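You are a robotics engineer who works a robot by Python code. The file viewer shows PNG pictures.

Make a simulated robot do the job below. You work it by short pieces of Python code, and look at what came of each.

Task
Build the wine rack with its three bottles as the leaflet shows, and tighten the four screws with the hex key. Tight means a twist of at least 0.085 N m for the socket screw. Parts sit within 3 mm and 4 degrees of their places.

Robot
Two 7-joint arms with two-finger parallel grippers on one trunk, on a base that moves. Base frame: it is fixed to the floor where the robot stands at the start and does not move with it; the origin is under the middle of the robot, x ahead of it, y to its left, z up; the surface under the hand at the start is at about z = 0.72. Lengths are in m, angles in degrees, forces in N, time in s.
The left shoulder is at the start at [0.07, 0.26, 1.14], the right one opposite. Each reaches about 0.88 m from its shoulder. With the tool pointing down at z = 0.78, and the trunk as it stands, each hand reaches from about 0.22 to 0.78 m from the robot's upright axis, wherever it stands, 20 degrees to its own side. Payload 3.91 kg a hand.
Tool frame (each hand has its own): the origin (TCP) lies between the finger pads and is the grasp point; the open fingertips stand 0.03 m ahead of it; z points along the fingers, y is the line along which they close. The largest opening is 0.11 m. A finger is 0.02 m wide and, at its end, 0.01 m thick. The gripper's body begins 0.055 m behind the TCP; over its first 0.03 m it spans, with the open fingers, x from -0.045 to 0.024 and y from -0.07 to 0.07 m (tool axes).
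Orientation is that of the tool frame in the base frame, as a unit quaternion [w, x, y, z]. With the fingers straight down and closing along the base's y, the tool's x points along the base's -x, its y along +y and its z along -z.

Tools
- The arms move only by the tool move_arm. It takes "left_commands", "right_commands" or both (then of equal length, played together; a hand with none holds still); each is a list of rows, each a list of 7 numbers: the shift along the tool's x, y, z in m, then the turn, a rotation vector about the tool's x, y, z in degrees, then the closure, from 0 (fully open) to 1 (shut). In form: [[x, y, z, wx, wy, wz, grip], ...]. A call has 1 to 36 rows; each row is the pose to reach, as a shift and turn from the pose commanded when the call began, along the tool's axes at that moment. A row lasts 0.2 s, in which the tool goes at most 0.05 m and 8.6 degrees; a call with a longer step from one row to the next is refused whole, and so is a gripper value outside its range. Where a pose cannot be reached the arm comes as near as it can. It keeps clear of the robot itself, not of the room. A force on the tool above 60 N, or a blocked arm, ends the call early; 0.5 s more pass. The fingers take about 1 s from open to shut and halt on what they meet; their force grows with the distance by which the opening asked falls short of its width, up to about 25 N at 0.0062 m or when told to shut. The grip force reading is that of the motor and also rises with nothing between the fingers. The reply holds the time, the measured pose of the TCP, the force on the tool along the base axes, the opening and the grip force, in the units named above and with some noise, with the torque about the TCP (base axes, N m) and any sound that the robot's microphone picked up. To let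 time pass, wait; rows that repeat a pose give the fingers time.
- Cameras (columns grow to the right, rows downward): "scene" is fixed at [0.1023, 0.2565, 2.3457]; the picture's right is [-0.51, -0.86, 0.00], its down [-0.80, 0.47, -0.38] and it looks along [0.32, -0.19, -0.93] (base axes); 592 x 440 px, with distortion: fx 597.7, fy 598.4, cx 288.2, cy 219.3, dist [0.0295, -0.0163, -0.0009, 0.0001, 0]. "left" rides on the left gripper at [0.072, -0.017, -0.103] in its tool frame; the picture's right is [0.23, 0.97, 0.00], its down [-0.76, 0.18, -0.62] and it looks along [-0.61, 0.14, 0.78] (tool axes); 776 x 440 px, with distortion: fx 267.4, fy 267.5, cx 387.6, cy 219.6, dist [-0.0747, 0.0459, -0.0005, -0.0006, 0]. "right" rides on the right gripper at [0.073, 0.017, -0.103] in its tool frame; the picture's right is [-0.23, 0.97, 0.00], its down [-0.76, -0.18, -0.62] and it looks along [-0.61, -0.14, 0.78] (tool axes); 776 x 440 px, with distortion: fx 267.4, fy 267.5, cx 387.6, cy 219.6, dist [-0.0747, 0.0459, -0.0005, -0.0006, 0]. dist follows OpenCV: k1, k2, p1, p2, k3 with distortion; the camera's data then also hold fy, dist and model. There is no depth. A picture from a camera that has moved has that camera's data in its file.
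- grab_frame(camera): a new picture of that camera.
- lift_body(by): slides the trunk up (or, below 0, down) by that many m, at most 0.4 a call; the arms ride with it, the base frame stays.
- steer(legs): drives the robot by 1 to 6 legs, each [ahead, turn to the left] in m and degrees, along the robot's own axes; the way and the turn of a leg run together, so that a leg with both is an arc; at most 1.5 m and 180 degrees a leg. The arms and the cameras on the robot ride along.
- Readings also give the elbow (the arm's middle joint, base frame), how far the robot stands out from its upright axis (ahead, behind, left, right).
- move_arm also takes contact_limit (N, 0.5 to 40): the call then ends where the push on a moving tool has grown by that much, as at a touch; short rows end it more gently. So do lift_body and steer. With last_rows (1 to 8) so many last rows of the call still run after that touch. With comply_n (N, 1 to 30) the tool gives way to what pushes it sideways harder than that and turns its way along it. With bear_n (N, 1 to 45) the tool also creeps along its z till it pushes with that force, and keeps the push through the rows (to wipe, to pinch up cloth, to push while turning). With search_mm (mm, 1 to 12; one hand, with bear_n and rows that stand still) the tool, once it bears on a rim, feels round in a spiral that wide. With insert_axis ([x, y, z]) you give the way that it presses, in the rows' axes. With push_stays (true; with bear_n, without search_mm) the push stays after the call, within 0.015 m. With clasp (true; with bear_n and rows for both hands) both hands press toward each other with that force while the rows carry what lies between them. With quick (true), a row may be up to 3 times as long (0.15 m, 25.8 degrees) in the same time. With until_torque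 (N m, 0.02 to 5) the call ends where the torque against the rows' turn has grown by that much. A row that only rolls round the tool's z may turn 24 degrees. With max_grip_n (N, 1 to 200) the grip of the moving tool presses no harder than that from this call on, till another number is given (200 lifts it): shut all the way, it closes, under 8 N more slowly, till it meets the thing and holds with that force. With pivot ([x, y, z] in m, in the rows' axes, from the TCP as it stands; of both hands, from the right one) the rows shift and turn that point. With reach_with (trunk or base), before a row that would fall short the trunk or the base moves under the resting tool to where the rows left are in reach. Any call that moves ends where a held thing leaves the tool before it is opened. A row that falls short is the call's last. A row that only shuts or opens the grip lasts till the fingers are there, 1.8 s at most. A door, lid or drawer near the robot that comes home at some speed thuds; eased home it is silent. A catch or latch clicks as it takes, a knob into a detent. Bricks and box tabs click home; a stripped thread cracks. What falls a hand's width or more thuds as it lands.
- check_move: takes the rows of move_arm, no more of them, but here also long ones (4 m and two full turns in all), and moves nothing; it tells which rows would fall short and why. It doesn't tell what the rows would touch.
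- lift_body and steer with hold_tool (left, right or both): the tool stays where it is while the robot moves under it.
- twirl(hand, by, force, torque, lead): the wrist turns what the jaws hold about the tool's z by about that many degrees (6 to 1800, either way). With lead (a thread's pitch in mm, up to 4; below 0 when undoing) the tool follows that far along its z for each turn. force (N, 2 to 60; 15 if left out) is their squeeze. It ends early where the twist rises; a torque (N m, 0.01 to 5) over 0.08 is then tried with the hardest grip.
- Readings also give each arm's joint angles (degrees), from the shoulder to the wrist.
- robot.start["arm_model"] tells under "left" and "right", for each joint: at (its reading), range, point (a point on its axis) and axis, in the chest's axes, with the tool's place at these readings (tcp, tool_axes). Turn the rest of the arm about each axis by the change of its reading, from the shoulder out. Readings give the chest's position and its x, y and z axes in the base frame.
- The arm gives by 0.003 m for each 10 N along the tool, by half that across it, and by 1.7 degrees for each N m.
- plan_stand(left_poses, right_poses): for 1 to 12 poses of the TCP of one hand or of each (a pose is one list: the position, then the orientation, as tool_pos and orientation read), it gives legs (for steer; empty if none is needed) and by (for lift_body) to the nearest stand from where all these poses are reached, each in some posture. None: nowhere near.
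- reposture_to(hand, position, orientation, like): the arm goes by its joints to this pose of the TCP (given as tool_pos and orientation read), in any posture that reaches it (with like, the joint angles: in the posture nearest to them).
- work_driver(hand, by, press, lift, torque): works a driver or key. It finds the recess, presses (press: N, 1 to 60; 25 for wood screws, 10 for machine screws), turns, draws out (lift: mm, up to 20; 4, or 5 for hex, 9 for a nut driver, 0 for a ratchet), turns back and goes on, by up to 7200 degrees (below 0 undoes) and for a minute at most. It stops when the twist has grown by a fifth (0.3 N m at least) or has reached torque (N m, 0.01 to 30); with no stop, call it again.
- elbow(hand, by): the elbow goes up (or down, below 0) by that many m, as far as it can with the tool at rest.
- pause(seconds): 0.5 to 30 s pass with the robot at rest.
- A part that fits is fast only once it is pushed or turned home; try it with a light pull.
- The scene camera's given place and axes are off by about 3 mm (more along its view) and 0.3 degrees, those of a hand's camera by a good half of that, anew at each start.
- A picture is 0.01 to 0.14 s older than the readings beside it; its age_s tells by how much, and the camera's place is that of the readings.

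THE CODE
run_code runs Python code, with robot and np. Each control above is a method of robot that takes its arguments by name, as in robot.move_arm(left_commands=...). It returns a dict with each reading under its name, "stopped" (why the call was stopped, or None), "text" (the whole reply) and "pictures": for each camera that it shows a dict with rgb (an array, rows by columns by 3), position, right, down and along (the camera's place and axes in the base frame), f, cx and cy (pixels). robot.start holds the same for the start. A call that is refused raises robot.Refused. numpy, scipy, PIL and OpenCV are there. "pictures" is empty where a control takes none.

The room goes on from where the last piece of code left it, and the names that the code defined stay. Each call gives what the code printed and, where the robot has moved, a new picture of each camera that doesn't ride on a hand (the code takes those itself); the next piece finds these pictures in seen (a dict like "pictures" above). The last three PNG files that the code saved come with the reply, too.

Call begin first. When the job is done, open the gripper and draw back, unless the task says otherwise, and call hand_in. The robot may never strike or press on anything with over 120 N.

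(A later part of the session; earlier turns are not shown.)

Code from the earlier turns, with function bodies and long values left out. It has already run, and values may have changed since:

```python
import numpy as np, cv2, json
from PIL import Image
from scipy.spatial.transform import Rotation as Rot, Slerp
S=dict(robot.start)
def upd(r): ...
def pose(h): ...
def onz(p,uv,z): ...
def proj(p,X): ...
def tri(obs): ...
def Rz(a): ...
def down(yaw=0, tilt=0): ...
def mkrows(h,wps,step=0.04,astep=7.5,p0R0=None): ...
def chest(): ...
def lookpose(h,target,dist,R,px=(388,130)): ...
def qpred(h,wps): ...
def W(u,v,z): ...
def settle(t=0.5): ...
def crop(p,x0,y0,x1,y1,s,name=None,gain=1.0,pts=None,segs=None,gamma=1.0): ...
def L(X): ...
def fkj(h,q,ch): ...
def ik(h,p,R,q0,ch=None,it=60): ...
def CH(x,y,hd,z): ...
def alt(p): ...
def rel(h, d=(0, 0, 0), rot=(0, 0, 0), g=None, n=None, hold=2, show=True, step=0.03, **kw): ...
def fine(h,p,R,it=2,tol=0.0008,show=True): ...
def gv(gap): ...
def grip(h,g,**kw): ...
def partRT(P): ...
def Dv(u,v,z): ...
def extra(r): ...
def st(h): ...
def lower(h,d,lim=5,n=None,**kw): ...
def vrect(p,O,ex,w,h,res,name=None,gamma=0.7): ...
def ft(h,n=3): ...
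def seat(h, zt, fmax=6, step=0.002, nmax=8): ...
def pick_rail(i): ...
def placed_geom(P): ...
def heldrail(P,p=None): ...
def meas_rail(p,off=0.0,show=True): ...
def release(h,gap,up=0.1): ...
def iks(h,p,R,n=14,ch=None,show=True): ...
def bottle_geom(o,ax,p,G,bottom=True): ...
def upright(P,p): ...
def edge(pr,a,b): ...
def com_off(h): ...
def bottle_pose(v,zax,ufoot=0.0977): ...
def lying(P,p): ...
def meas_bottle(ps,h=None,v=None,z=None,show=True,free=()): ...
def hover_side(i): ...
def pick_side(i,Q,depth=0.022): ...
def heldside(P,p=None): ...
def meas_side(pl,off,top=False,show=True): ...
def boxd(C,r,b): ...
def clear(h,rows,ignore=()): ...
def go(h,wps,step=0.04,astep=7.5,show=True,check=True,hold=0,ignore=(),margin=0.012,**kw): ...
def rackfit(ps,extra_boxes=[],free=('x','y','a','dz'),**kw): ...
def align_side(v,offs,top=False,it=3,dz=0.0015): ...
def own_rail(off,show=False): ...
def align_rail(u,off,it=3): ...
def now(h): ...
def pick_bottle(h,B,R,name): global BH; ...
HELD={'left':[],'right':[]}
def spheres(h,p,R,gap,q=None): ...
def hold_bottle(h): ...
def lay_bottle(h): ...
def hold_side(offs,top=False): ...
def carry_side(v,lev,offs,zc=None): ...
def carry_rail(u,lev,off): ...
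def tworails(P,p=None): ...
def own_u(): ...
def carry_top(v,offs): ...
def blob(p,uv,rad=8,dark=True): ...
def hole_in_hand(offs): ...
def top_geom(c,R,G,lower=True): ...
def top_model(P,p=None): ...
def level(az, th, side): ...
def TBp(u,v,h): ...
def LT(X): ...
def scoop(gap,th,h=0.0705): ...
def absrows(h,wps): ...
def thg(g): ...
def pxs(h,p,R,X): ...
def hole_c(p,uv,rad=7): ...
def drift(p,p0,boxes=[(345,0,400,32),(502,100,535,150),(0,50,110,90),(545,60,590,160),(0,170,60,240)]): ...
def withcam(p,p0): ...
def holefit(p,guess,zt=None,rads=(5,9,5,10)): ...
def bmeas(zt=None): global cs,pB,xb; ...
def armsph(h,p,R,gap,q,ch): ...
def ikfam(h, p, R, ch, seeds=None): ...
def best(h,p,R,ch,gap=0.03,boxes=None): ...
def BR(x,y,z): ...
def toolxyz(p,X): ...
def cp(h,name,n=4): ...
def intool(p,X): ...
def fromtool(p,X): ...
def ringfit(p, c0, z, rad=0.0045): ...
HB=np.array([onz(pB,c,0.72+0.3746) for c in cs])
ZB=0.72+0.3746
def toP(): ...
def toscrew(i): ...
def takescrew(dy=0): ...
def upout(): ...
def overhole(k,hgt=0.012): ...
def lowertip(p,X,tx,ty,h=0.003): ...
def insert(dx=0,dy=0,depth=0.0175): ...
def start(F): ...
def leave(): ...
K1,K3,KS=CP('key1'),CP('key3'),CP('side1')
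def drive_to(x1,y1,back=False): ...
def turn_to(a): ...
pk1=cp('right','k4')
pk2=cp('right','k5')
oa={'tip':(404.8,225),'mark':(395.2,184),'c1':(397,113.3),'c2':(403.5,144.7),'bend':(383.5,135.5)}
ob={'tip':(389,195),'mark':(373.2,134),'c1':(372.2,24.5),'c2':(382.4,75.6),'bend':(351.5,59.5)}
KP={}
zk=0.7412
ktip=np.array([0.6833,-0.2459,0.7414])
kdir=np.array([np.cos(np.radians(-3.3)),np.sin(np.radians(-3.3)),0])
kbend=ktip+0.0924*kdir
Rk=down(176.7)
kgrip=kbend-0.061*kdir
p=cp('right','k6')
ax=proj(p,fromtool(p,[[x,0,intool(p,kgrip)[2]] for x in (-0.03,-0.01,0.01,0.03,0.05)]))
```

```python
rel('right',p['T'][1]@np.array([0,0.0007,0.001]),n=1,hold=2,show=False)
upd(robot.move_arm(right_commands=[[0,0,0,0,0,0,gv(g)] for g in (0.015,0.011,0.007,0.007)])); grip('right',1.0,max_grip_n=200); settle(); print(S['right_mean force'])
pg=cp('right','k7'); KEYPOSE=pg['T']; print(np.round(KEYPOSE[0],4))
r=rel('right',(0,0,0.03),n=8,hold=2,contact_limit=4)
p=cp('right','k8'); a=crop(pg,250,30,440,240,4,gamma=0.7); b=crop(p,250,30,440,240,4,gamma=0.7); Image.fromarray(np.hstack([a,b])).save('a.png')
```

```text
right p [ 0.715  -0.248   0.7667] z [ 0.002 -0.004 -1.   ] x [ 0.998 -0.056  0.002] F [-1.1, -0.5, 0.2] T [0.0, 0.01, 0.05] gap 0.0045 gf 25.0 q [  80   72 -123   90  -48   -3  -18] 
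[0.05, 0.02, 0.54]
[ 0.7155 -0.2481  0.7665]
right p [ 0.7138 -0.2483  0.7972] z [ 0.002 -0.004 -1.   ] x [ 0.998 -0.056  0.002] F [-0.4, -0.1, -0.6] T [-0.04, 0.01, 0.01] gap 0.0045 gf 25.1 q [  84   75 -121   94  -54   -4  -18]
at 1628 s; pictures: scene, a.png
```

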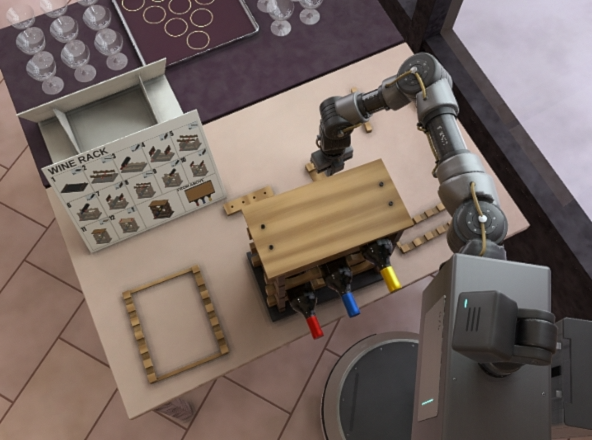

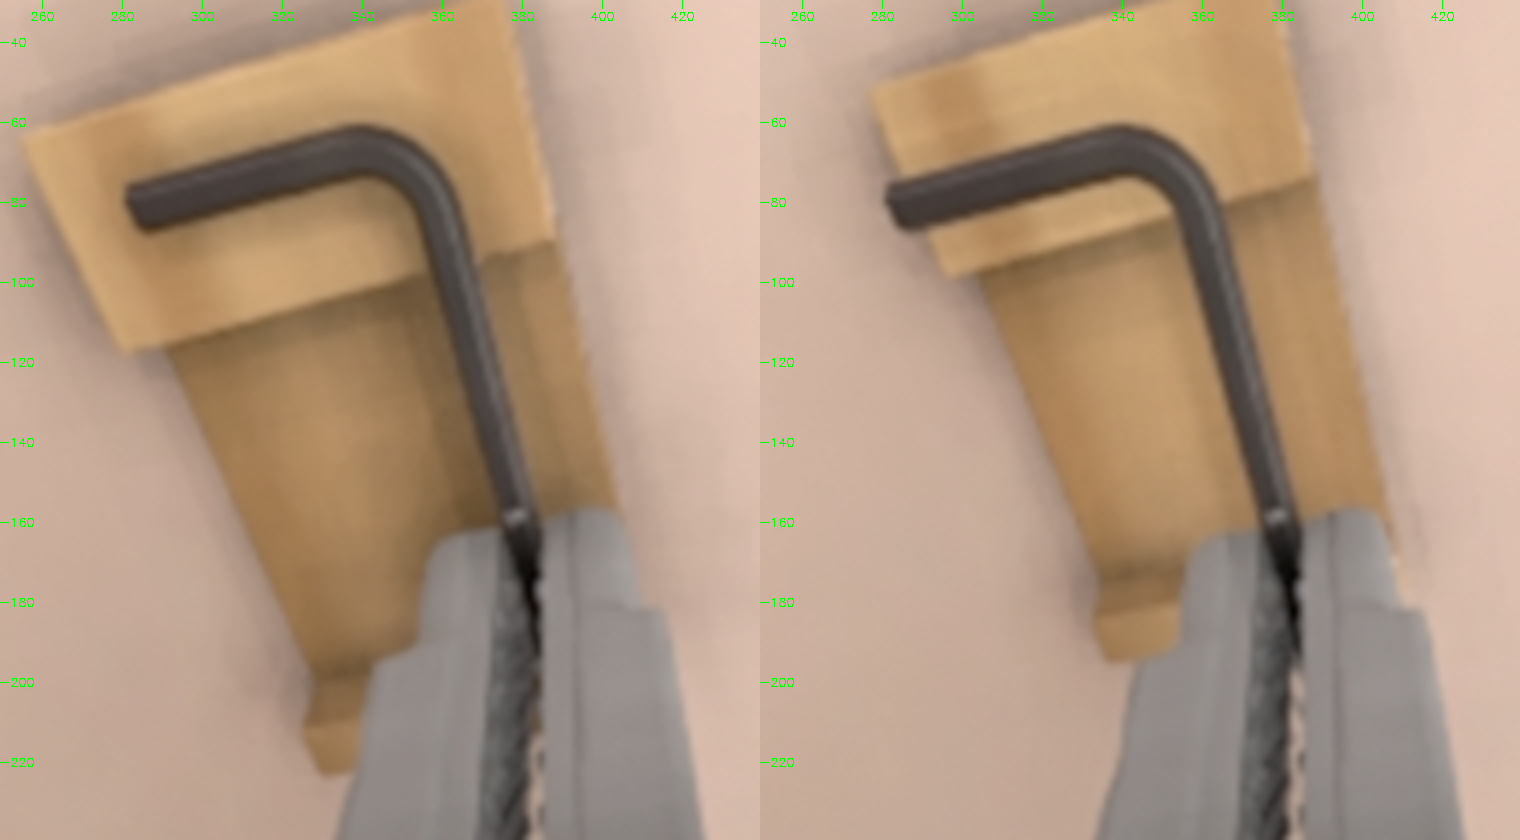

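```python
KR=dict(bend=intool(pg,kbend),tip=intool(pg,ktip)); KR['bend'][1]=KR['tip'][1]=0.0; print(KR)
r=go('right',[(np.array([0.745,-0.25,0.93]),Rk),(np.array([0.745,-0.13,1.03]),down(190)),(np.array([0.72,-0.1,1.15]),down(195)),(np.array([0.66,-0.09,1.185]),down(200))],hold=0,margin=0.03)
r=upd(robot.lift_body(by=float(1.39-S['chest position'][2]))); settle()
hd=S['robot x, y, heading'][2]
ZBEND=-0.003   # bend's place along the left tool's z
def handover(pb,beta,az,sgn,roll=0):
    # pb: place of the bend; key axis tilted by beta from straight down toward azimuth az (base-relative)
    A=Rz(hd+az); d=A@np.array([np.sin(np.radians(beta)),0,-np.cos(np.radians(beta))]); zR=A@np.array([-np.cos(np.radians(beta)),0,-np.sin(np.radians(beta))])
    zR=Rot.from_rotvec(d*np.radians(roll)).apply(zR)
    RR=np.array([-d,np.cross(zR,-d),zR]).T; yL=sgn*zR; RL=np.array([np.cross(yL,d),yL,d]).T
    return (pb-RR@KR['bend'],RR),(pb-d*ZBEND,RL)
out=[]
for x in (0.45,0.55):
 for z in (1.2,1.3):
  for beta in (25,45):
   for az in (-90,-60):
    for roll in (0,-25,25):
     pb=BR(x,0.0,z); wR,wL=handover(pb,beta,az,1,roll)
     qr,er,mr=ik('right',*wR,S['right_joint angles']); ql,el,ml=ik('left',*wL,S['left_joint angles'])
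     if er<1e-3 and el<1e-3: out.append((round(min(mr,ml)),x,z,beta,az,roll,np.round(qr).tolist(),np.round(ql).tolist(),np.round(Rz(hd).T@wL[1][:,0],1).tolist()))
for o in sorted(out,reverse=True)[:10]: print(o)
```

```text
{'bend': array([0.0601, 0.    , 0.0252]), 'tip': array([-0.0323,  0.    ,  0.025 ])}
right p [ 0.6625 -0.0915  1.1844] z [ 0.003  0.007 -1.   ] x [0.941 0.339 0.005] F [0.0, 0.0, -0.6] T [0.05, 0.01, 0.0] gap 0.0045 gf 24.9 q [ 148   48 -139  104  -81   34  -16] 
(30, 0.45, 1.3, 25, -90, -25, [91.0, 36.0, -96.0, 103.0, -28.0, 45.0, -104.0], [119.0, 19.0, -100.0, 114.0, -51.0, 20.0, -139.0], [-0.9, -0.4, 0.2])
(28, 0.45, 1.2, 25, -90, -25, [82.0, 34.0, -99.0, 98.0, -29.0, 43.0, -116.0], [107.0, 18.0, -103.0, 116.0, -51.0, 7.0, -143.0], [-0.9, -0.4, 0.2])
(27, 0.55, 1.3, 25, -60, 0, [98.0, 21.0, -111.0, 71.0, -21.0, 68.0, -119.0], [122.0, 13.0, -109.0, 100.0, -50.0, 15.0, -145.0], [-0.9, -0.5, -0.0])
(25, 0.55, 1.2, 45, -90, 25, [85.0, 36.0, -92.0, 119.0, -39.0, -23.0, -101.0], [82.0, 25.0, -76.0, 95.0, -59.0, 9.0, 137.0], [-0.9, 0.3, -0.3])
(24, 0.55, 1.3, 45, -60, 0, [110.0, 16.0, -115.0, 72.0, -41.0, 61.0, -130.0], [113.0, 25.0, -104.0, 112.0, -40.0, -5.0, -148.0], [-0.9, -0.5, 0.0])
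(24, 0.55, 1.2, 25, -60, 0, [90.0, 18.0, -116.0, 65.0, -18.0, 67.0, -126.0], [110.0, 13.0, -111.0, 102.0, -48.0, 3.0, -148.0], [-0.9, -0.5, -0.0])
(24, 0.45, 1.3, 45, -90, -25, [102.0, 31.0, -96.0, 102.0, -46.0, 46.0, -99.0], [108.0, 30.0, -95.0, 120.0, -40.0, 11.0, -144.0], [-0.9, -0.3, 0.3])
(23, 0.45, 1.3, 25, -60, 0, [95.0, 33.0, -100.0, 98.0, -29.0, 49.0, -117.0], [122.0, 16.0, -99.0, 121.0, -57.0, 7.0, -129.0], [-0.9, -0.5, -0.0])
(23, 0.45, 1.3, 25, -60, -25, [103.0, 15.0, -121.0, 77.0, -18.0, 83.0, -119.0], [121.0, 16.0, -98.0, 121.0, -58.0, 7.0, -104.0], [-0.6, -0.8, 0.2])
(22, 0.55, 1.3, 45, -90, 25, [100.0, 36.0, -91.0, 121.0, -46.0, -14.0, -87.0], [94.0, 24.0, -75.0, 95.0, -62.0, 17.0, 145.0], [-0.9, 0.3, -0.3])
at 1635 s; pictures: scene
```

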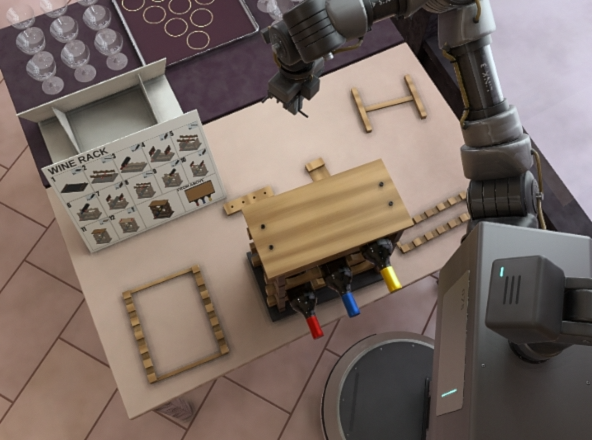

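```python
turn_to(20); hd=S['robot x, y, heading'][2]
pb=BR(0.49,0.0,1.27); wR,wL=handover(pb,30,-90,-1,-20)
print(np.round(pb,3)); qpred('right',[wR]); qpred('left',[wL])
from scipy.spatial.transform import Slerp
def mid(Ra,Rb,t): return Slerp([0,1],Rot.from_matrix([Ra,Rb]))(t).as_matrix()
t,R=pose('right'); wr=[(BR(0.52,-0.25,1.30),mid(R,wR[1],0.55)),wR]
qpred('right',wr); rows=mkrows('right',wr); print(len(rows),robot.check_move(right_commands=rows)['text'][:150],{k:round(v,3) for k,v in clear('right',rows).items() if v<0.15})
```

```text
None [0.0314, -0.1693, 20.1]
[ 0.492 -0.001  1.27 ]
[ 0.517 -0.045  1.23 ] [  91.   34.  -97.   96.  -33.   43. -108.] 0.0 48
[ 0.492 -0.002  1.267] [108.  20. -96. 107. -54.  16.  25.] 0.0 30
[ 0.606 -0.225  1.3  ] [110.  57. -96. 108. -57.  30. -61.] 0.0 27
[ 0.517 -0.045  1.23 ] [  88.   34.  -92.   96.  -39.   42. -110.] 0.0 45
20 every row is in reach {'rack': np.float64(0.145), 'top': np.float64(0.112)}
at 1637 s; pictures: scene
```

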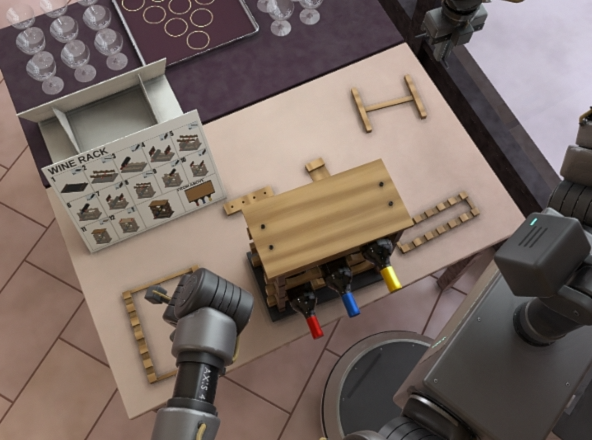

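```python
r=go('right',wr,hold=2); fine('right',*wR,it=1)
dL=wL[1][:,2]
wl=[(wL[0]-dL*0.16,wL[1],gv(0.03)),(wL[0]-dL*0.06,wL[1])]
qpred('left',wl); rows=mkrows('left',wl); print(len(rows),robot.check_move(left_commands=rows)['text'][:150],{k:round(v,3) for k,v in clear('left',rows).items() if v<0.15})
print('at the final pose',clear('left',mkrows('left',wl+[wL])))
r=go('left',wl,hold=2); fine('left',*wl[-1],it=1)
pl=cp('left','ho1'); pr=cp('right','ho1r')
def keypts(T,n=1):
    t,R=T; b=KR['bend']; return np.array([t+R@x for x in (KR['tip'],b,b+[0,-0.032,0])])
Kp=keypts(pr['T']); print(np.round(intool(pl,Kp)*1000,1))
crop(pl,290,80,490,260,5,'a.png',gamma=0.7,pts=proj(pl,Kp)); crop(pr,150,0,550,260,3,'b.png',gamma=0.7,pts=proj(pr,Kp))
```

```text
right p [ 0.5179 -0.0457  1.2298] z [-0.601  0.646 -0.469] x [-0.17   0.471  0.866] F [0.0, -0.5, -1.6] T [0.0, 0.05, -0.03] gap 0.0045 gf 24.8 q [ 100   33 -114   98  -15   45 -100] 
fine right left over [-0.3  0.4 -0.1] [ 0.11 -0.14  0.07]
[0.465 0.073 1.406] [126.  29. -97. 103. -58.  38.  22.] 0.0 26
[0.482 0.026 1.319] [115.  24. -95. 107. -56.  24.  25.] 0.0 28
10 every row is in reach {'other': np.float64(0.073)}
at the final pose {'other': np.float64(0.014018353855536847), 'rack': np.float64(0.1563880309328058), 'leaflet': np.float64(0.5417772968058299), 'table': np.float64(0.5077213045687933), 'window': np.float64(0.8440753537754746), 'comb': np.float64(0.5738862370160853), 'board': np.float64(0.701918338986194), 'top': np.float64(0.13272130456879316)}
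left p [0.4807 0.0256 1.3214] z [ 0.169 -0.467 -0.868] x [ 0.784  0.598 -0.169] F [0.4, 0.7, -1.0] T [0.01, 0.01, 0.01] gap 0.0301 gf 0.1 q [ 118   24 -101  108  -50   25   26] 
fine left left over [-0.1  1.   1.4] [ 0.18 -0.14 -0.21]
[[  0.3   0.6 148. ]
 [  0.5   0.6  55.6]
 [-31.5   0.4  55.5]]
at 1648 s; pictures: scene, a.png, b.png
```

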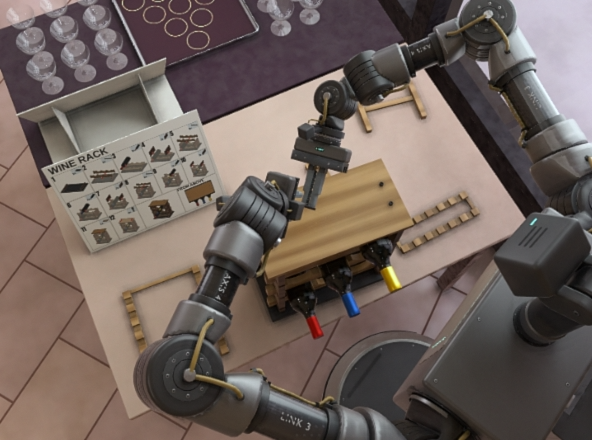

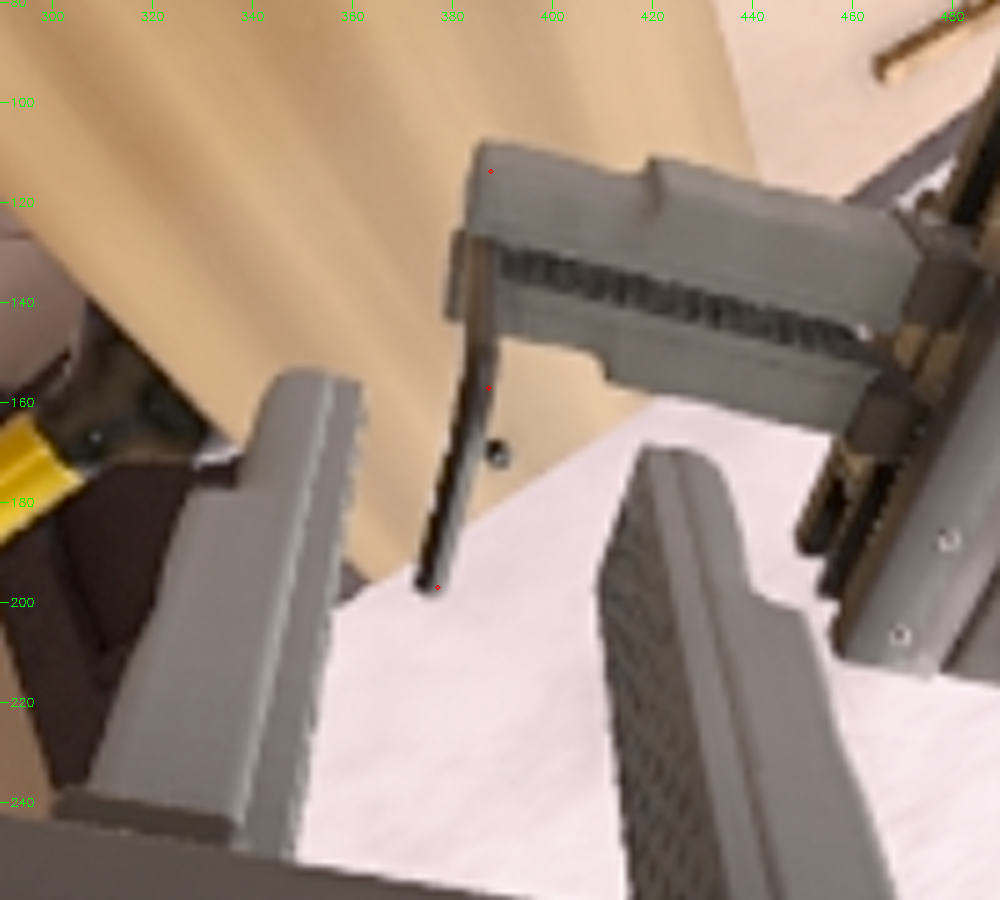

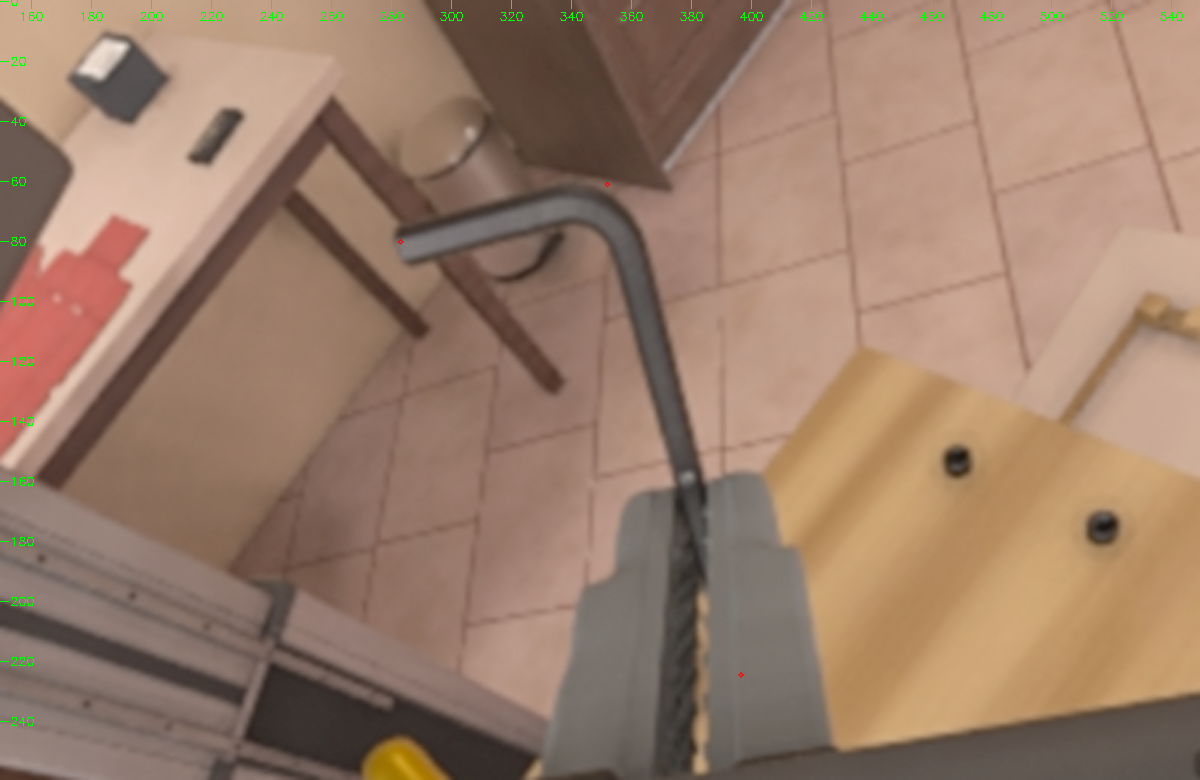

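```python
r=rel('left',pl['T'][1]@np.array([0.0003,-0.0002,0.0556-ZBEND]),n=10,hold=2,contact_limit=2.5)
pl=cp('left','ho2'); pr=cp('right','ho2r'); Kp=keypts(pr['T']); print(np.round(intool(pl,Kp)*1000,1))
ax=fromtool(pl,[[0,0,z] for z in (-0.003,0.01,0.03,0.05)])
crop(pl,310,100,470,270,5,'a.png',gamma=0.7,pts=proj(pl,ax))
sg=np.sign(intool(pl,pr['position'])[1])
fg=fromtool(pl,[[x,sg*0.025,z] for x in (-0.01,0.01) for z in (0.03,0.0)])
crop(pr,230,0,450,200,5,'b.png',gamma=0.7,pts=np.vstack([proj(pr,fg),proj(pr,ax)]))
```

```text
left p [ 0.4926 -0.0013  1.2656] z [ 0.172 -0.474 -0.864] x [ 0.778  0.603 -0.176] F [-0.3, -0.1, 0.1] T [-0.02, 0.03, -0.02] gap 0.0301 gf 0.1 q [ 112   20 -102  107  -48   18   27] 
[[ -1.2   0.9  89.2]
 [ -1.1   0.9  -3.2]
 [-33.1   0.7  -3.2]]
at 1652 s; pictures: scene, a.png, b.png
```

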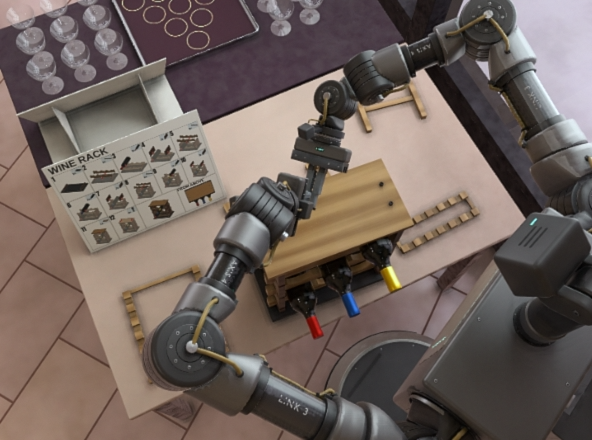

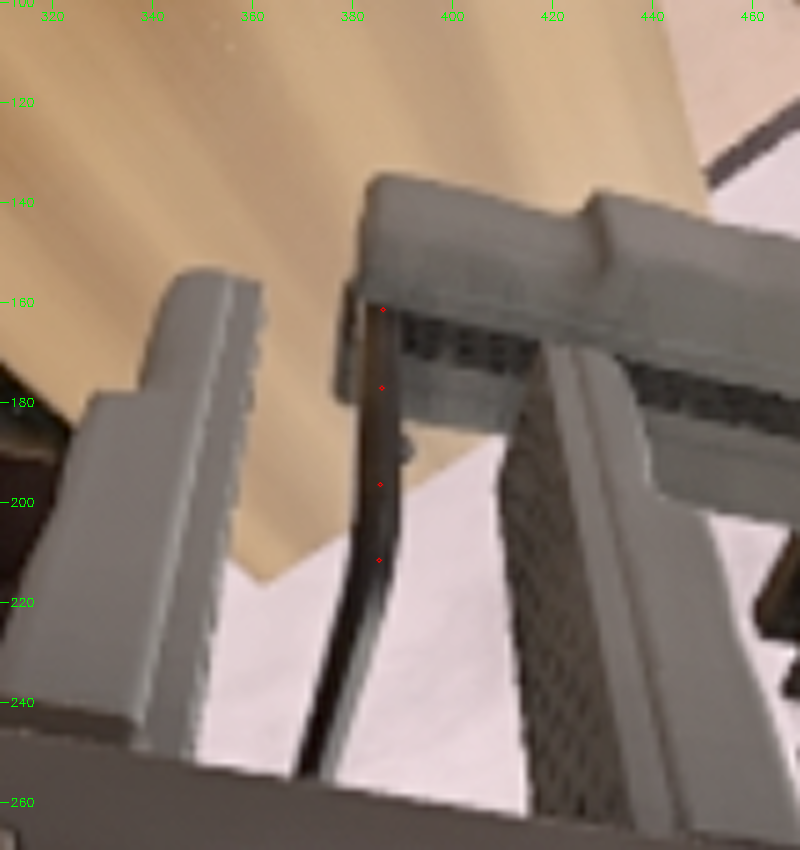

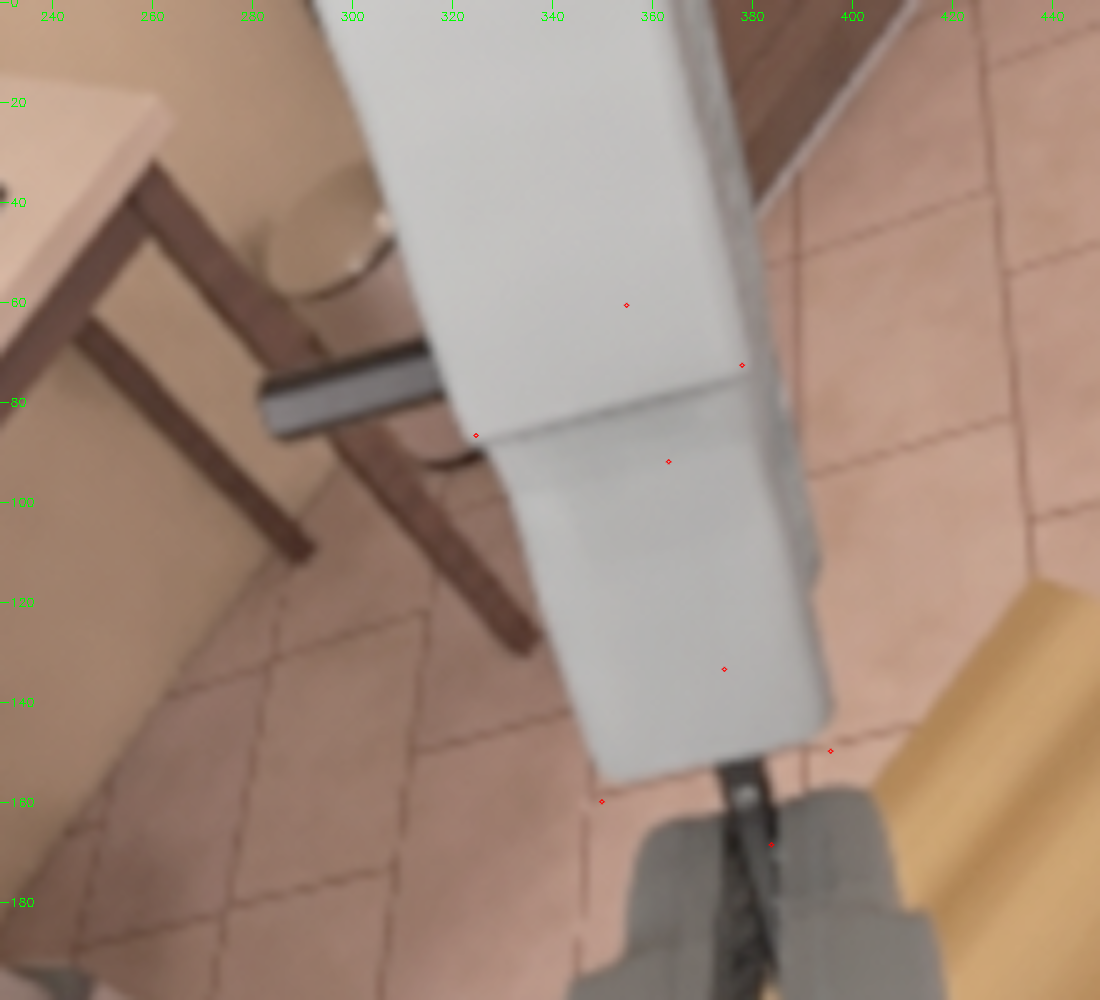

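```python
r=rel('left',pl['T'][1]@np.array([-0.0011,-0.0004,0]),n=1,hold=2,show=False)
upd(robot.move_arm(left_commands=[[0,0,0,0,0,0,gv(g)] for g in (0.022,0.015,0.009,0.009)]))
pl=cp('left','ho3'); pr=cp('right','ho3r'); Kp=keypts(pr['T']); print(np.round(intool(pl,Kp)*1000,1))
ax=fromtool(pl,[[0,0.0004,z] for z in (-0.003,0.01,0.03,0.05)])
a=crop(pl,340,130,440,260,6,gamma=0.7,pts=proj(pl,ax))
grip('left',1.0,max_grip_n=200); settle(); print(S['left_mean force'],S['right_mean force'],S['left_ft_torque'],S['right_ft_torque'],S['left_finger_gap'])
pl=cp('left','ho4'); pr=cp('right','ho4r'); Kp=keypts(pr['T']); print(np.round(intool(pl,Kp)*1000,1))
b=crop(pl,340,130,440,260,6,gamma=0.7); Image.fromarray(np.hstack([a,b])).save('a.png')
crop(pr,260,0,430,200,5,'b.png',gamma=0.7)
```

```text
[[ -0.1   1.6  89.1]
 [ -0.1   1.5  -3.3]
 [-32.1   1.3  -3.3]]
left p [ 0.493  -0.0018  1.2676] z [ 0.17  -0.472 -0.865] x [ 0.777  0.604 -0.177] F [-0.8, 0.3, -0.4] T [0.02, 0.01, -0.02] gap 0.0045 gf 24.3 q [ 112   20 -102  107  -48   18   27] 
[0.05, 0.37, -0.2] [-0.08, -0.31, -0.12] [0.02, -0.02, 0.0] [0.01, -0.06, -0.02] 0.0045
[[ -0.6   0.2  89.5]
 [ -0.5   0.2  -2.9]
 [-32.5  -0.   -2.9]]
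at 1658 s; pictures: scene, a.png, b.png
```

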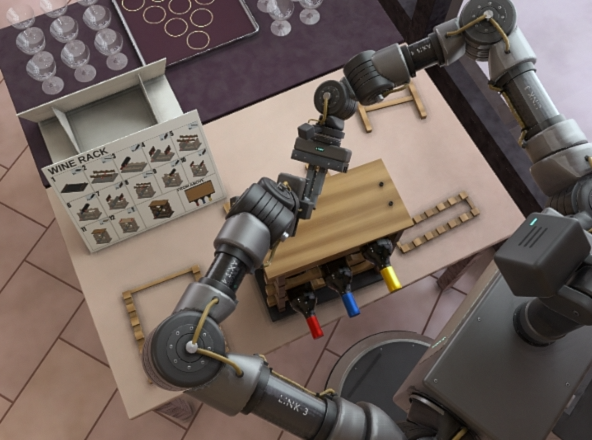

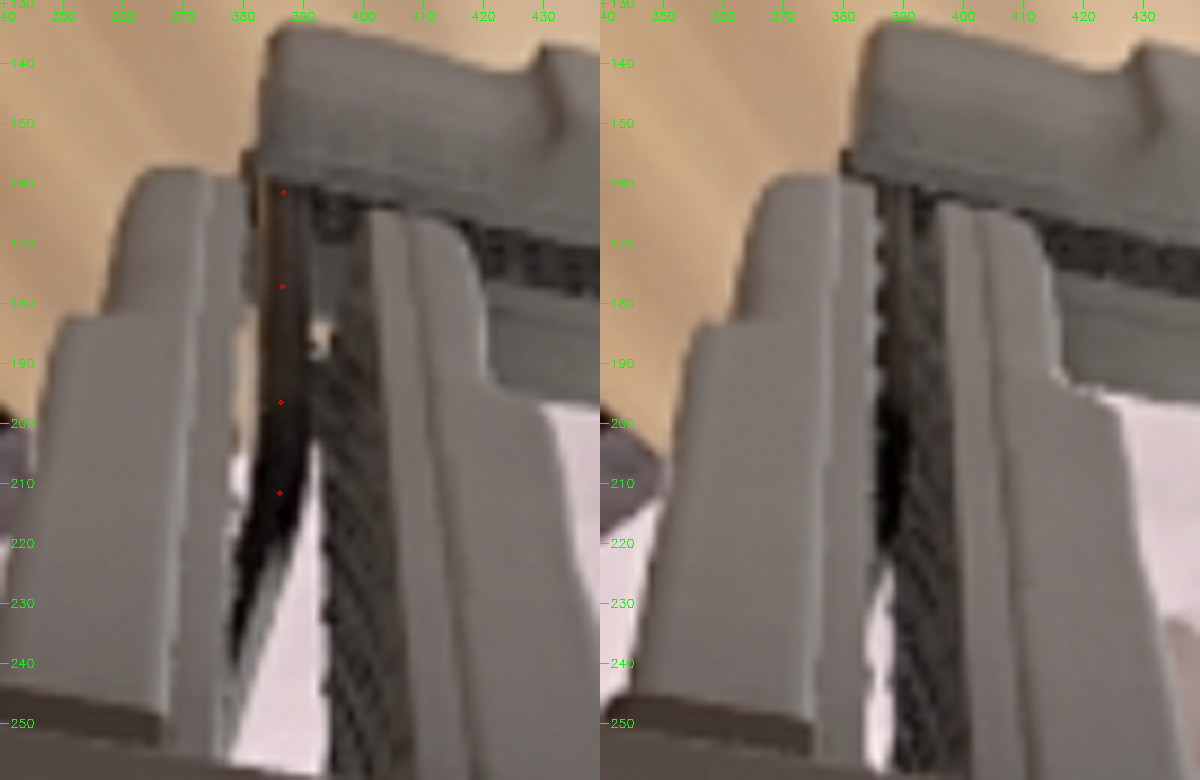

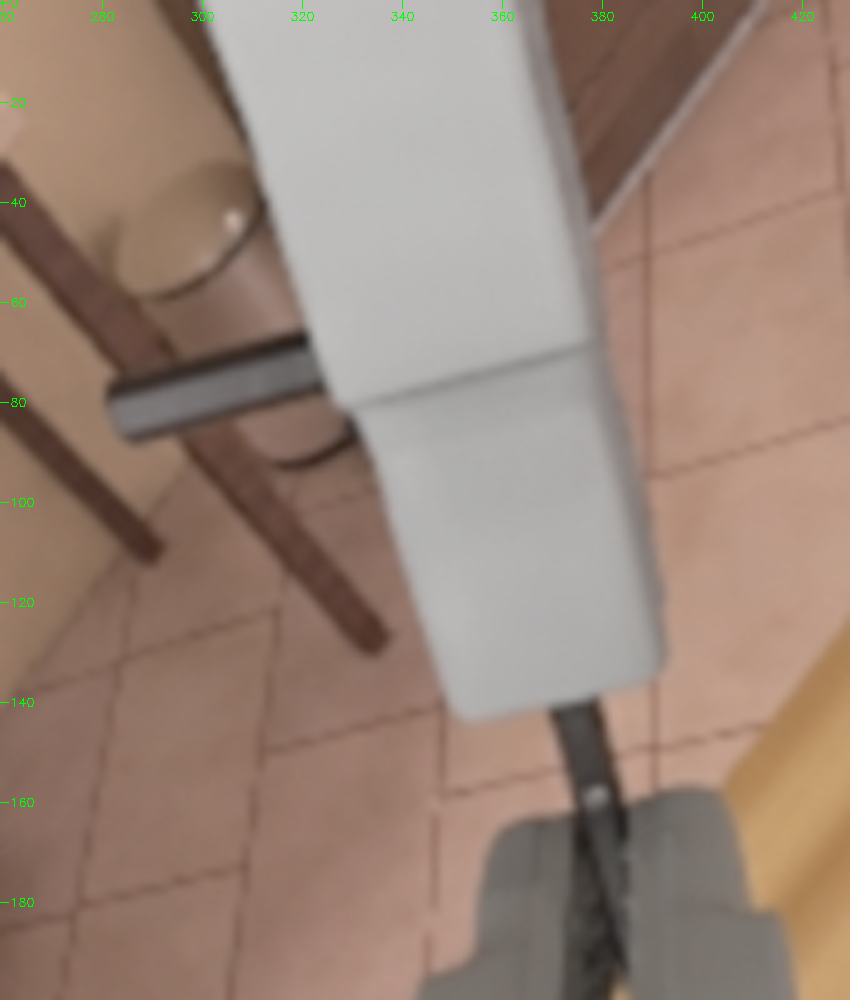

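```python
grip('right',gv(0.05)); r=rel('right',-pr['T'][1][:,2]*0.03,n=4,hold=2,contact_limit=3)
pl=cp('left','ho5',6); pr=cp('right','ho5r',6); print(S['left_finger_gap'],S['left_gripper_force'])
ax=fromtool(pl,[[0,0.0,z] for z in (0.03,0.05,0.07,0.0895)])
crop(pl,360,110,420,180,12,'a.png',gamma=0.7,pts=proj(pl,ax))
crop(pr,300,30,450,220,5,'b.png',gamma=0.7,pts=proj(pr,ax))
```

```text
right p [ 0.5172 -0.0462  1.23  ] z [-0.601  0.647 -0.47 ] x [-0.169  0.472  0.865] F [0.6, 1.0, 0.7] T [0.03, -0.08, 0.01] gap 0.05 gf 0.1 q [ 101   32 -115   98  -13   45  -99] 
right p [ 0.5349 -0.0657  1.2434] z [-0.601  0.647 -0.47 ] x [-0.169  0.472  0.865] F [0.0, -0.2, 0.2] T [0.02, 0.01, 0.0] gap 0.05 gf 0.0 q [ 102   35 -116   96  -14   49 -100] 
0.0045 24.8
at 1662 s; pictures: scene, a.png, b.png
```

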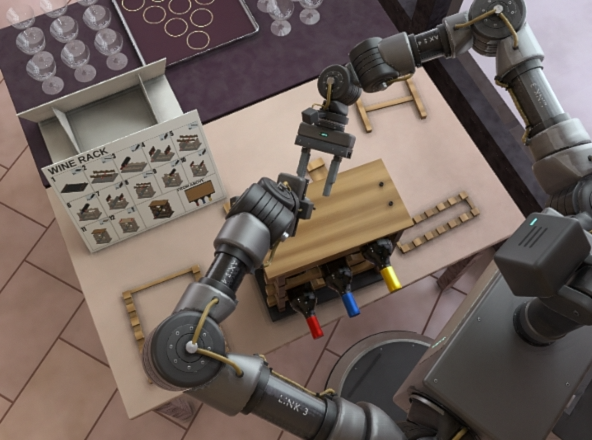

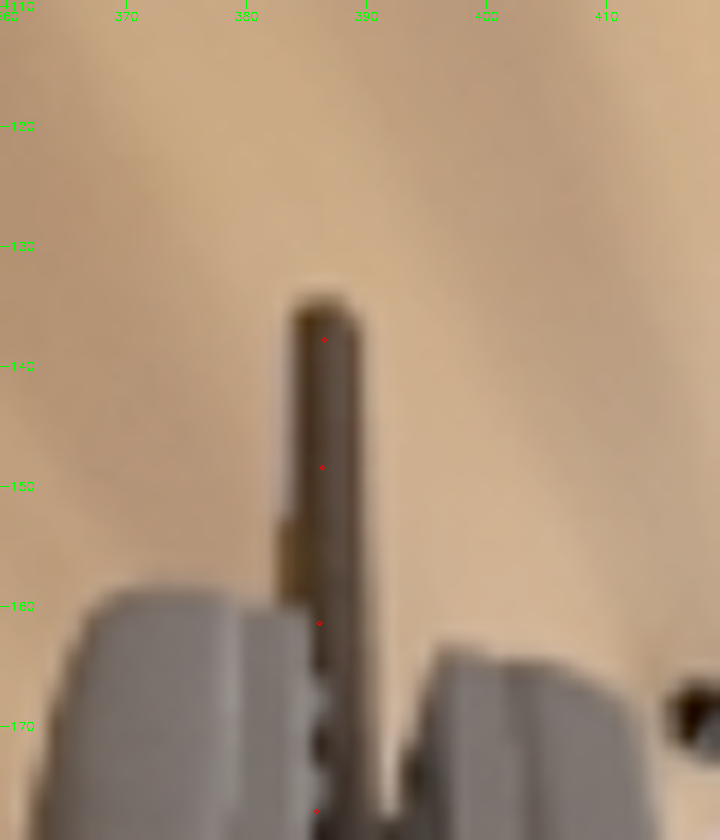

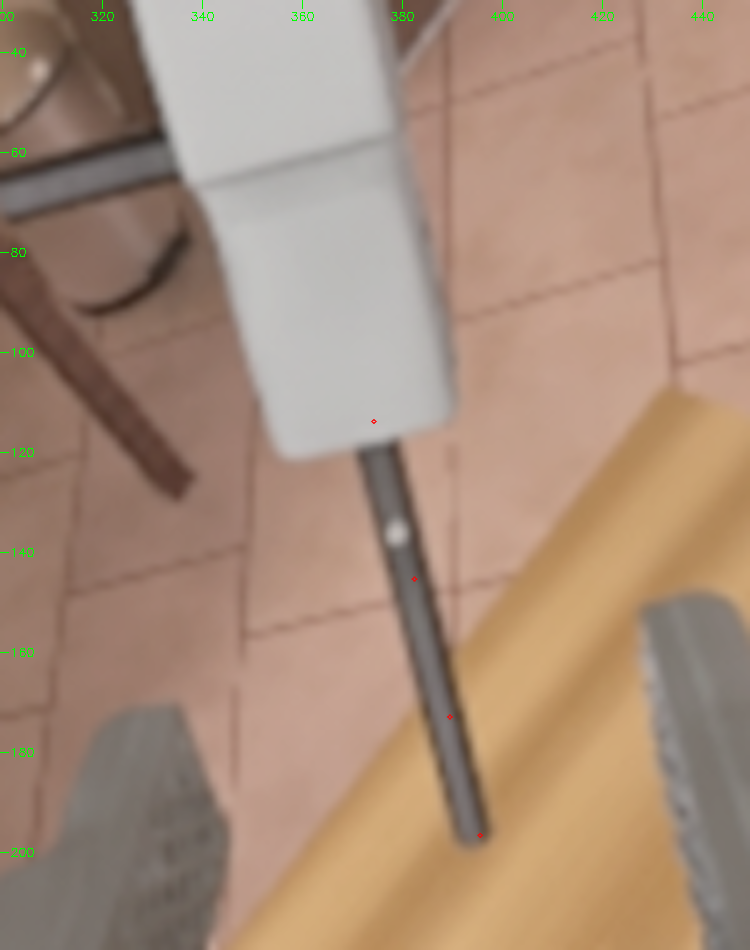

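```python
X,e=tri([(pl,(386.4,137.2)),(pr,(394.2,197.6))]); KT=intool(pl,X); print(np.round(KT*1000,2),e)
x,y,_=S['robot x, y, heading']
for hd_ in (20,10,0):
  for cz in (1.33,1.42):
    o=[]
    for h in HB:
        q,e,m=ik('left',h+[0,0,0.098],down(170+hd_),[120,30,-120,100,-70,30,0],CH(x,y,hd_,cz)); o.append((np.round(q).astype(int).tolist(),round(e,3),round(m)))
    print(hd_,cz); [print('   ',a) for a in o]
```

```text
[-0.58 -0.17 90.51] [0.0006123199454427145, 0.0006123199454428203]
20 1.33
    ([126, -23, -104, 79, -63, 36, 12], 0.055, 0)
    ([122, 5, -115, 94, -66, 30, -12], 0.0, 18)
    ([125, -23, -112, 65, -62, 44, 4], 0.112, 0)
    ([119, -2, -119, 78, -67, 35, -21], 0.0, 17)
20 1.42
    ([110, -23, -104, 78, -69, 22, 10], 0.07, 0)
    ([110, 6, -115, 95, -66, 18, -11], 0.0, 18)
    ([109, -23, -109, 63, -69, 28, 0], 0.121, 0)
    ([108, -1, -117, 79, -67, 23, -20], 0.0, 17)
10 1.33
    ([124, -18, -105, 90, -63, 32, 12], 0.0, 5)
    ([123, 19, -116, 107, -67, 26, -14], 0.0, 17)
    ([123, -22, -110, 75, -65, 38, 1], 0.0, 1)
    ([121, 13, -119, 93, -68, 29, -22], 0.0, 16)
10 1.42
    ([111, -20, -107, 90, -65, 20, 11], 0.0, 3)
    ([111, 19, -116, 107, -67, 14, -14], 0.0, 17)
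    ([109, -23, -110, 75, -67, 24, -1], 0.0, 0)
    ([110, 14, -117, 93, -67, 18, -22], 0.0, 17)
0 1.33
    ([124, -7, -107, 101, -62, 29, 11], 0.0, 16)
    ([126, 32, -118, 118, -69, 23, -17], 0.0, 15)
    ([122, -10, -111, 89, -64, 32, 0], 0.0, 13)
    ([124, 27, -120, 105, -70, 25, -25], 0.0, 14)
0 1.42
    ([112, -9, -109, 101, -64, 17, 11], 0.0, 14)
    ([113, 33, -117, 119, -69, 10, -17], 0.0, 15)
    ([110, -11, -111, 89, -65, 20, 0], 0.0, 12)
    ([111, 29, -118, 106, -69, 14, -25], 0.0, 15)
at 1662 s; pictures: none, as the robot has not moved
```

```python
HELD['left']=[(np.array([0,0,z]),0.004) for z in (0.05,0.07,0.088)]+[(np.array([-0.03,0,-0.003]),0.004)]
t,R=pose('right'); r=go('right',[(t-R[:,2]*0.05,R),(BR(0.56,-0.27,1.27),R)],hold=0); print(S['right_elbow'])
r=go('left',[(BR(0.47,0.2,1.27),down(170+hd))],hold=0)
x,y,_=S['robot x, y, heading']; e=Rz(-hd)@(np.array(S['right_elbow'])-[x,y,0]); print('elbow rel',e)
assert y+e[1]-0.09>-0.82
turn_to(0); hd=S['robot x, y, heading'][2]; st('right'); st('left'); print(now('right'),now('left'),S['right_elbow'])
for side in 'LR':
  for az in (70,90,110):
    R=level(az,12,side); w=lookpose('right',W(0,-0.145,0.38),0.32,R,(388,100)); q,e,m=ik('right',*w,S['right_joint angles']); print(side,az,np.round(w[0],3),np.round(q),round(e,3),round(m),np.round(fkj('right',q,chest())[3][3],2))
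```

```text
right p [ 0.6508 -0.2303  1.2697] z [-0.601  0.647 -0.47 ] x [-0.169  0.472  0.865] F [-0.2, -0.2, 0.5] T [0.0, -0.04, 0.02] gap 0.05 gf 0.1 q [ 111   43 -132   76  -19   80 -116] 
[0.5346, -0.5206, 1.4793]
left p [0.401  0.1793 1.2669] z [-0.     0.004 -1.   ] x [0.983 0.181 0.   ] F [0.1, 0.2, 0.2] T [0.0, 0.0, 0.01] gap 0.0045 gf 25.2 q [ 129   27 -118  117  -67   26  -13] 
elbow rel [ 0.3518 -0.5028  1.4793]
None [0.0322, -0.1707, 0.8]
right p [ 0.5944 -0.4351  1.2696] z [-0.348  0.812 -0.469] x [-0.     0.5    0.866] F [0.5, 1.2, 0.2] T [0.01, 0.02, 0.04] gap 0.05 gf 0.1 q [ 111   43 -132   76  -19   80 -116] 
left p [0.4972 0.0354 1.269 ] z [ 0.004 -0.002 -1.   ] x [ 0.986 -0.169  0.004] F [-0.4, 0.0, 0.3] T [0.02, -0.01, -0.01] gap 0.0045 gf 24.9 q [ 129   27 -118  117  -67   26  -14] 
{} {'rack': 0.098, 'top': 0.082} [0.3907, -0.6665, 1.4765]
L 70 [ 0.402 -0.413  1.144] [  60.   82. -105.  131.    7.   18. -172.] 0.241 0 [ 0.18 -0.8   1.34]
L 90 [ 0.471 -0.427  1.144] [ 104.   59. -147.  108.   28.   46. -172.] 0.143 0 [ 0.32 -0.74  1.42]
L 110 [ 0.54  -0.416  1.144] [  90.   42. -147.   74.   60.   70. -172.] 0.016 0 [ 0.4  -0.66  1.36]
R 70 [ 0.41  -0.417  1.142] [ 45.  82. -86. 129.   4.  19. -37.] 0.0 15 [ 0.17 -0.8   1.33]
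R 90 [ 0.48  -0.427  1.142] [ 58.  70. -81. 106. -20.  46. -40.] 0.0 38 [ 0.25 -0.77  1.31]
R 110 [ 0.549 -0.414  1.142] [ 77.  48. -96.  74. -49.  72. -66.] 0.0 35 [ 0.38 -0.69  1.32]
at 1668 s; pictures: scene
```

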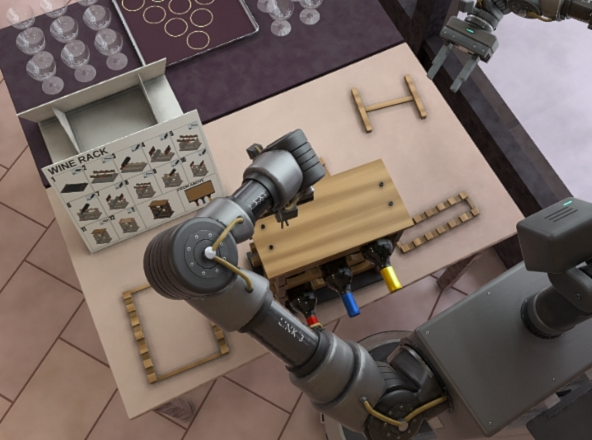

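```python
Rv=level(110,8,'R'); wv=lookpose('right',W(0,-0.145,0.38),0.28,Rv,(388,100)); print(np.round(L(wv[0]),3))
r=go('right',[(wv[0]+[0.02,-0.03,0.06],Rv,gv(0.06)),wv],hold=2); print(S['right_elbow'],now('right'))
pr=cp('right','v1',5); uv_=proj(pr,HB); print(np.round(uv_))
crop(pr,200,0,600,260,3,'a.png',gamma=0.8,pts=uv_)
```

```text
[ 0.077 -0.292  0.405]
right p [ 0.5261 -0.3831  1.1258] z [-0.34  0.93 -0.14] x [0.939 0.344 0.004] F [-0.7, -0.5, -0.3] T [0.0, 0.02, -0.02] gap 0.0601 gf 0.0 q [ 70  49 -92  81 -38  69 -58] 
[0.3652, -0.6922, 1.2953] {'top': 0.091}
[[394. 117.]
 [348. -24.]
 [388.  75.]
 [337. -75.]]
at 1672 s; pictures: scene, a.png
```

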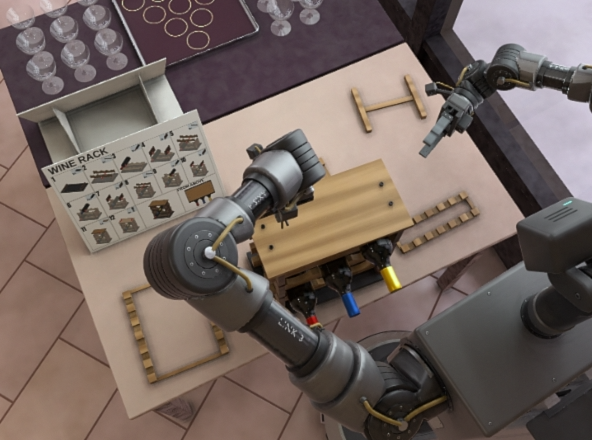

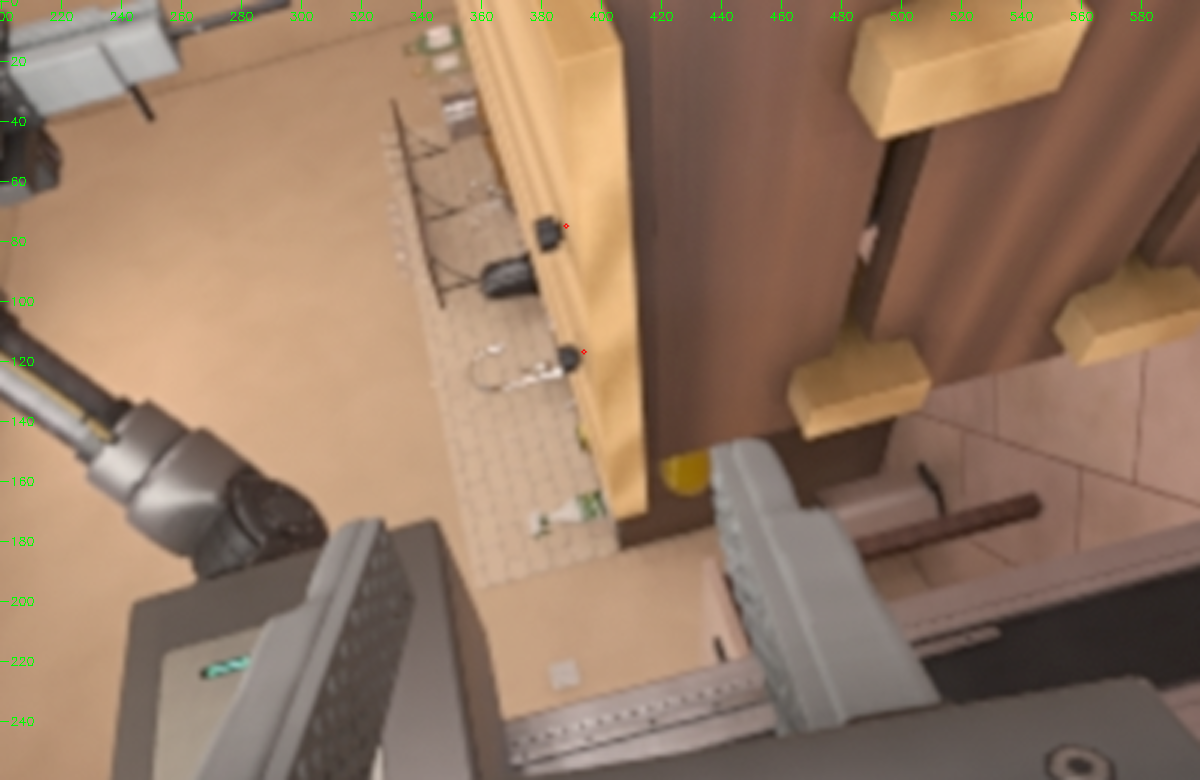

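```python
Rd=down(170); ZH=ZB+0.0068
def keyover(k,h=0.025):
    tgt=np.r_[HB[k][:2],ZH+h]-Rd@KT
    r=go('left',[(np.r_[pose('left')[0][:2],max(pose('left')[0][2],tgt[2]+0.01)],pose('left')[1]),(tgt+[0,0,0.01],Rd),(tgt,Rd)],hold=2); fine('left',tgt,Rd,it=1)
    p=cp('left','d1',5); uv_,X=ringfit(p,np.r_[HB[k][:2],ZH],ZH); print(np.round(uv_,1),np.round(X,4),'rel. to tip',np.round((intool(p,X)-KT)*1000,2))
    return p,X,crop(p,360,110,415,165,10,gamma=0.7,pts=[uv_,proj(p,fromtool(p,KT))[0]])
p,X,a=keyover(2); Image.fromarray(a).save('a.png'); print(now('left'))
```

```text
left p [ 0.5041 -0.2296  1.2157] z [ 0.004 -0.002 -1.   ] x [ 0.986 -0.169  0.004] F [0.7, -0.4, -0.7] T [0.0, -0.01, 0.05] gap 0.0045 gf 25.3 q [ 118  -11 -112   89  -63   28    1] 
fine left left over [ 0.5 -0.1 -0.1] [-0.09 -0.26  0.13]
[388.4 126.2] [ 0.5012 -0.2306  1.1014] rel. to tip [ 0.69  1.59 25.01]
{'rack': 0.044, 'top': 0.03}
at 1676 s; pictures: scene, a.png
```

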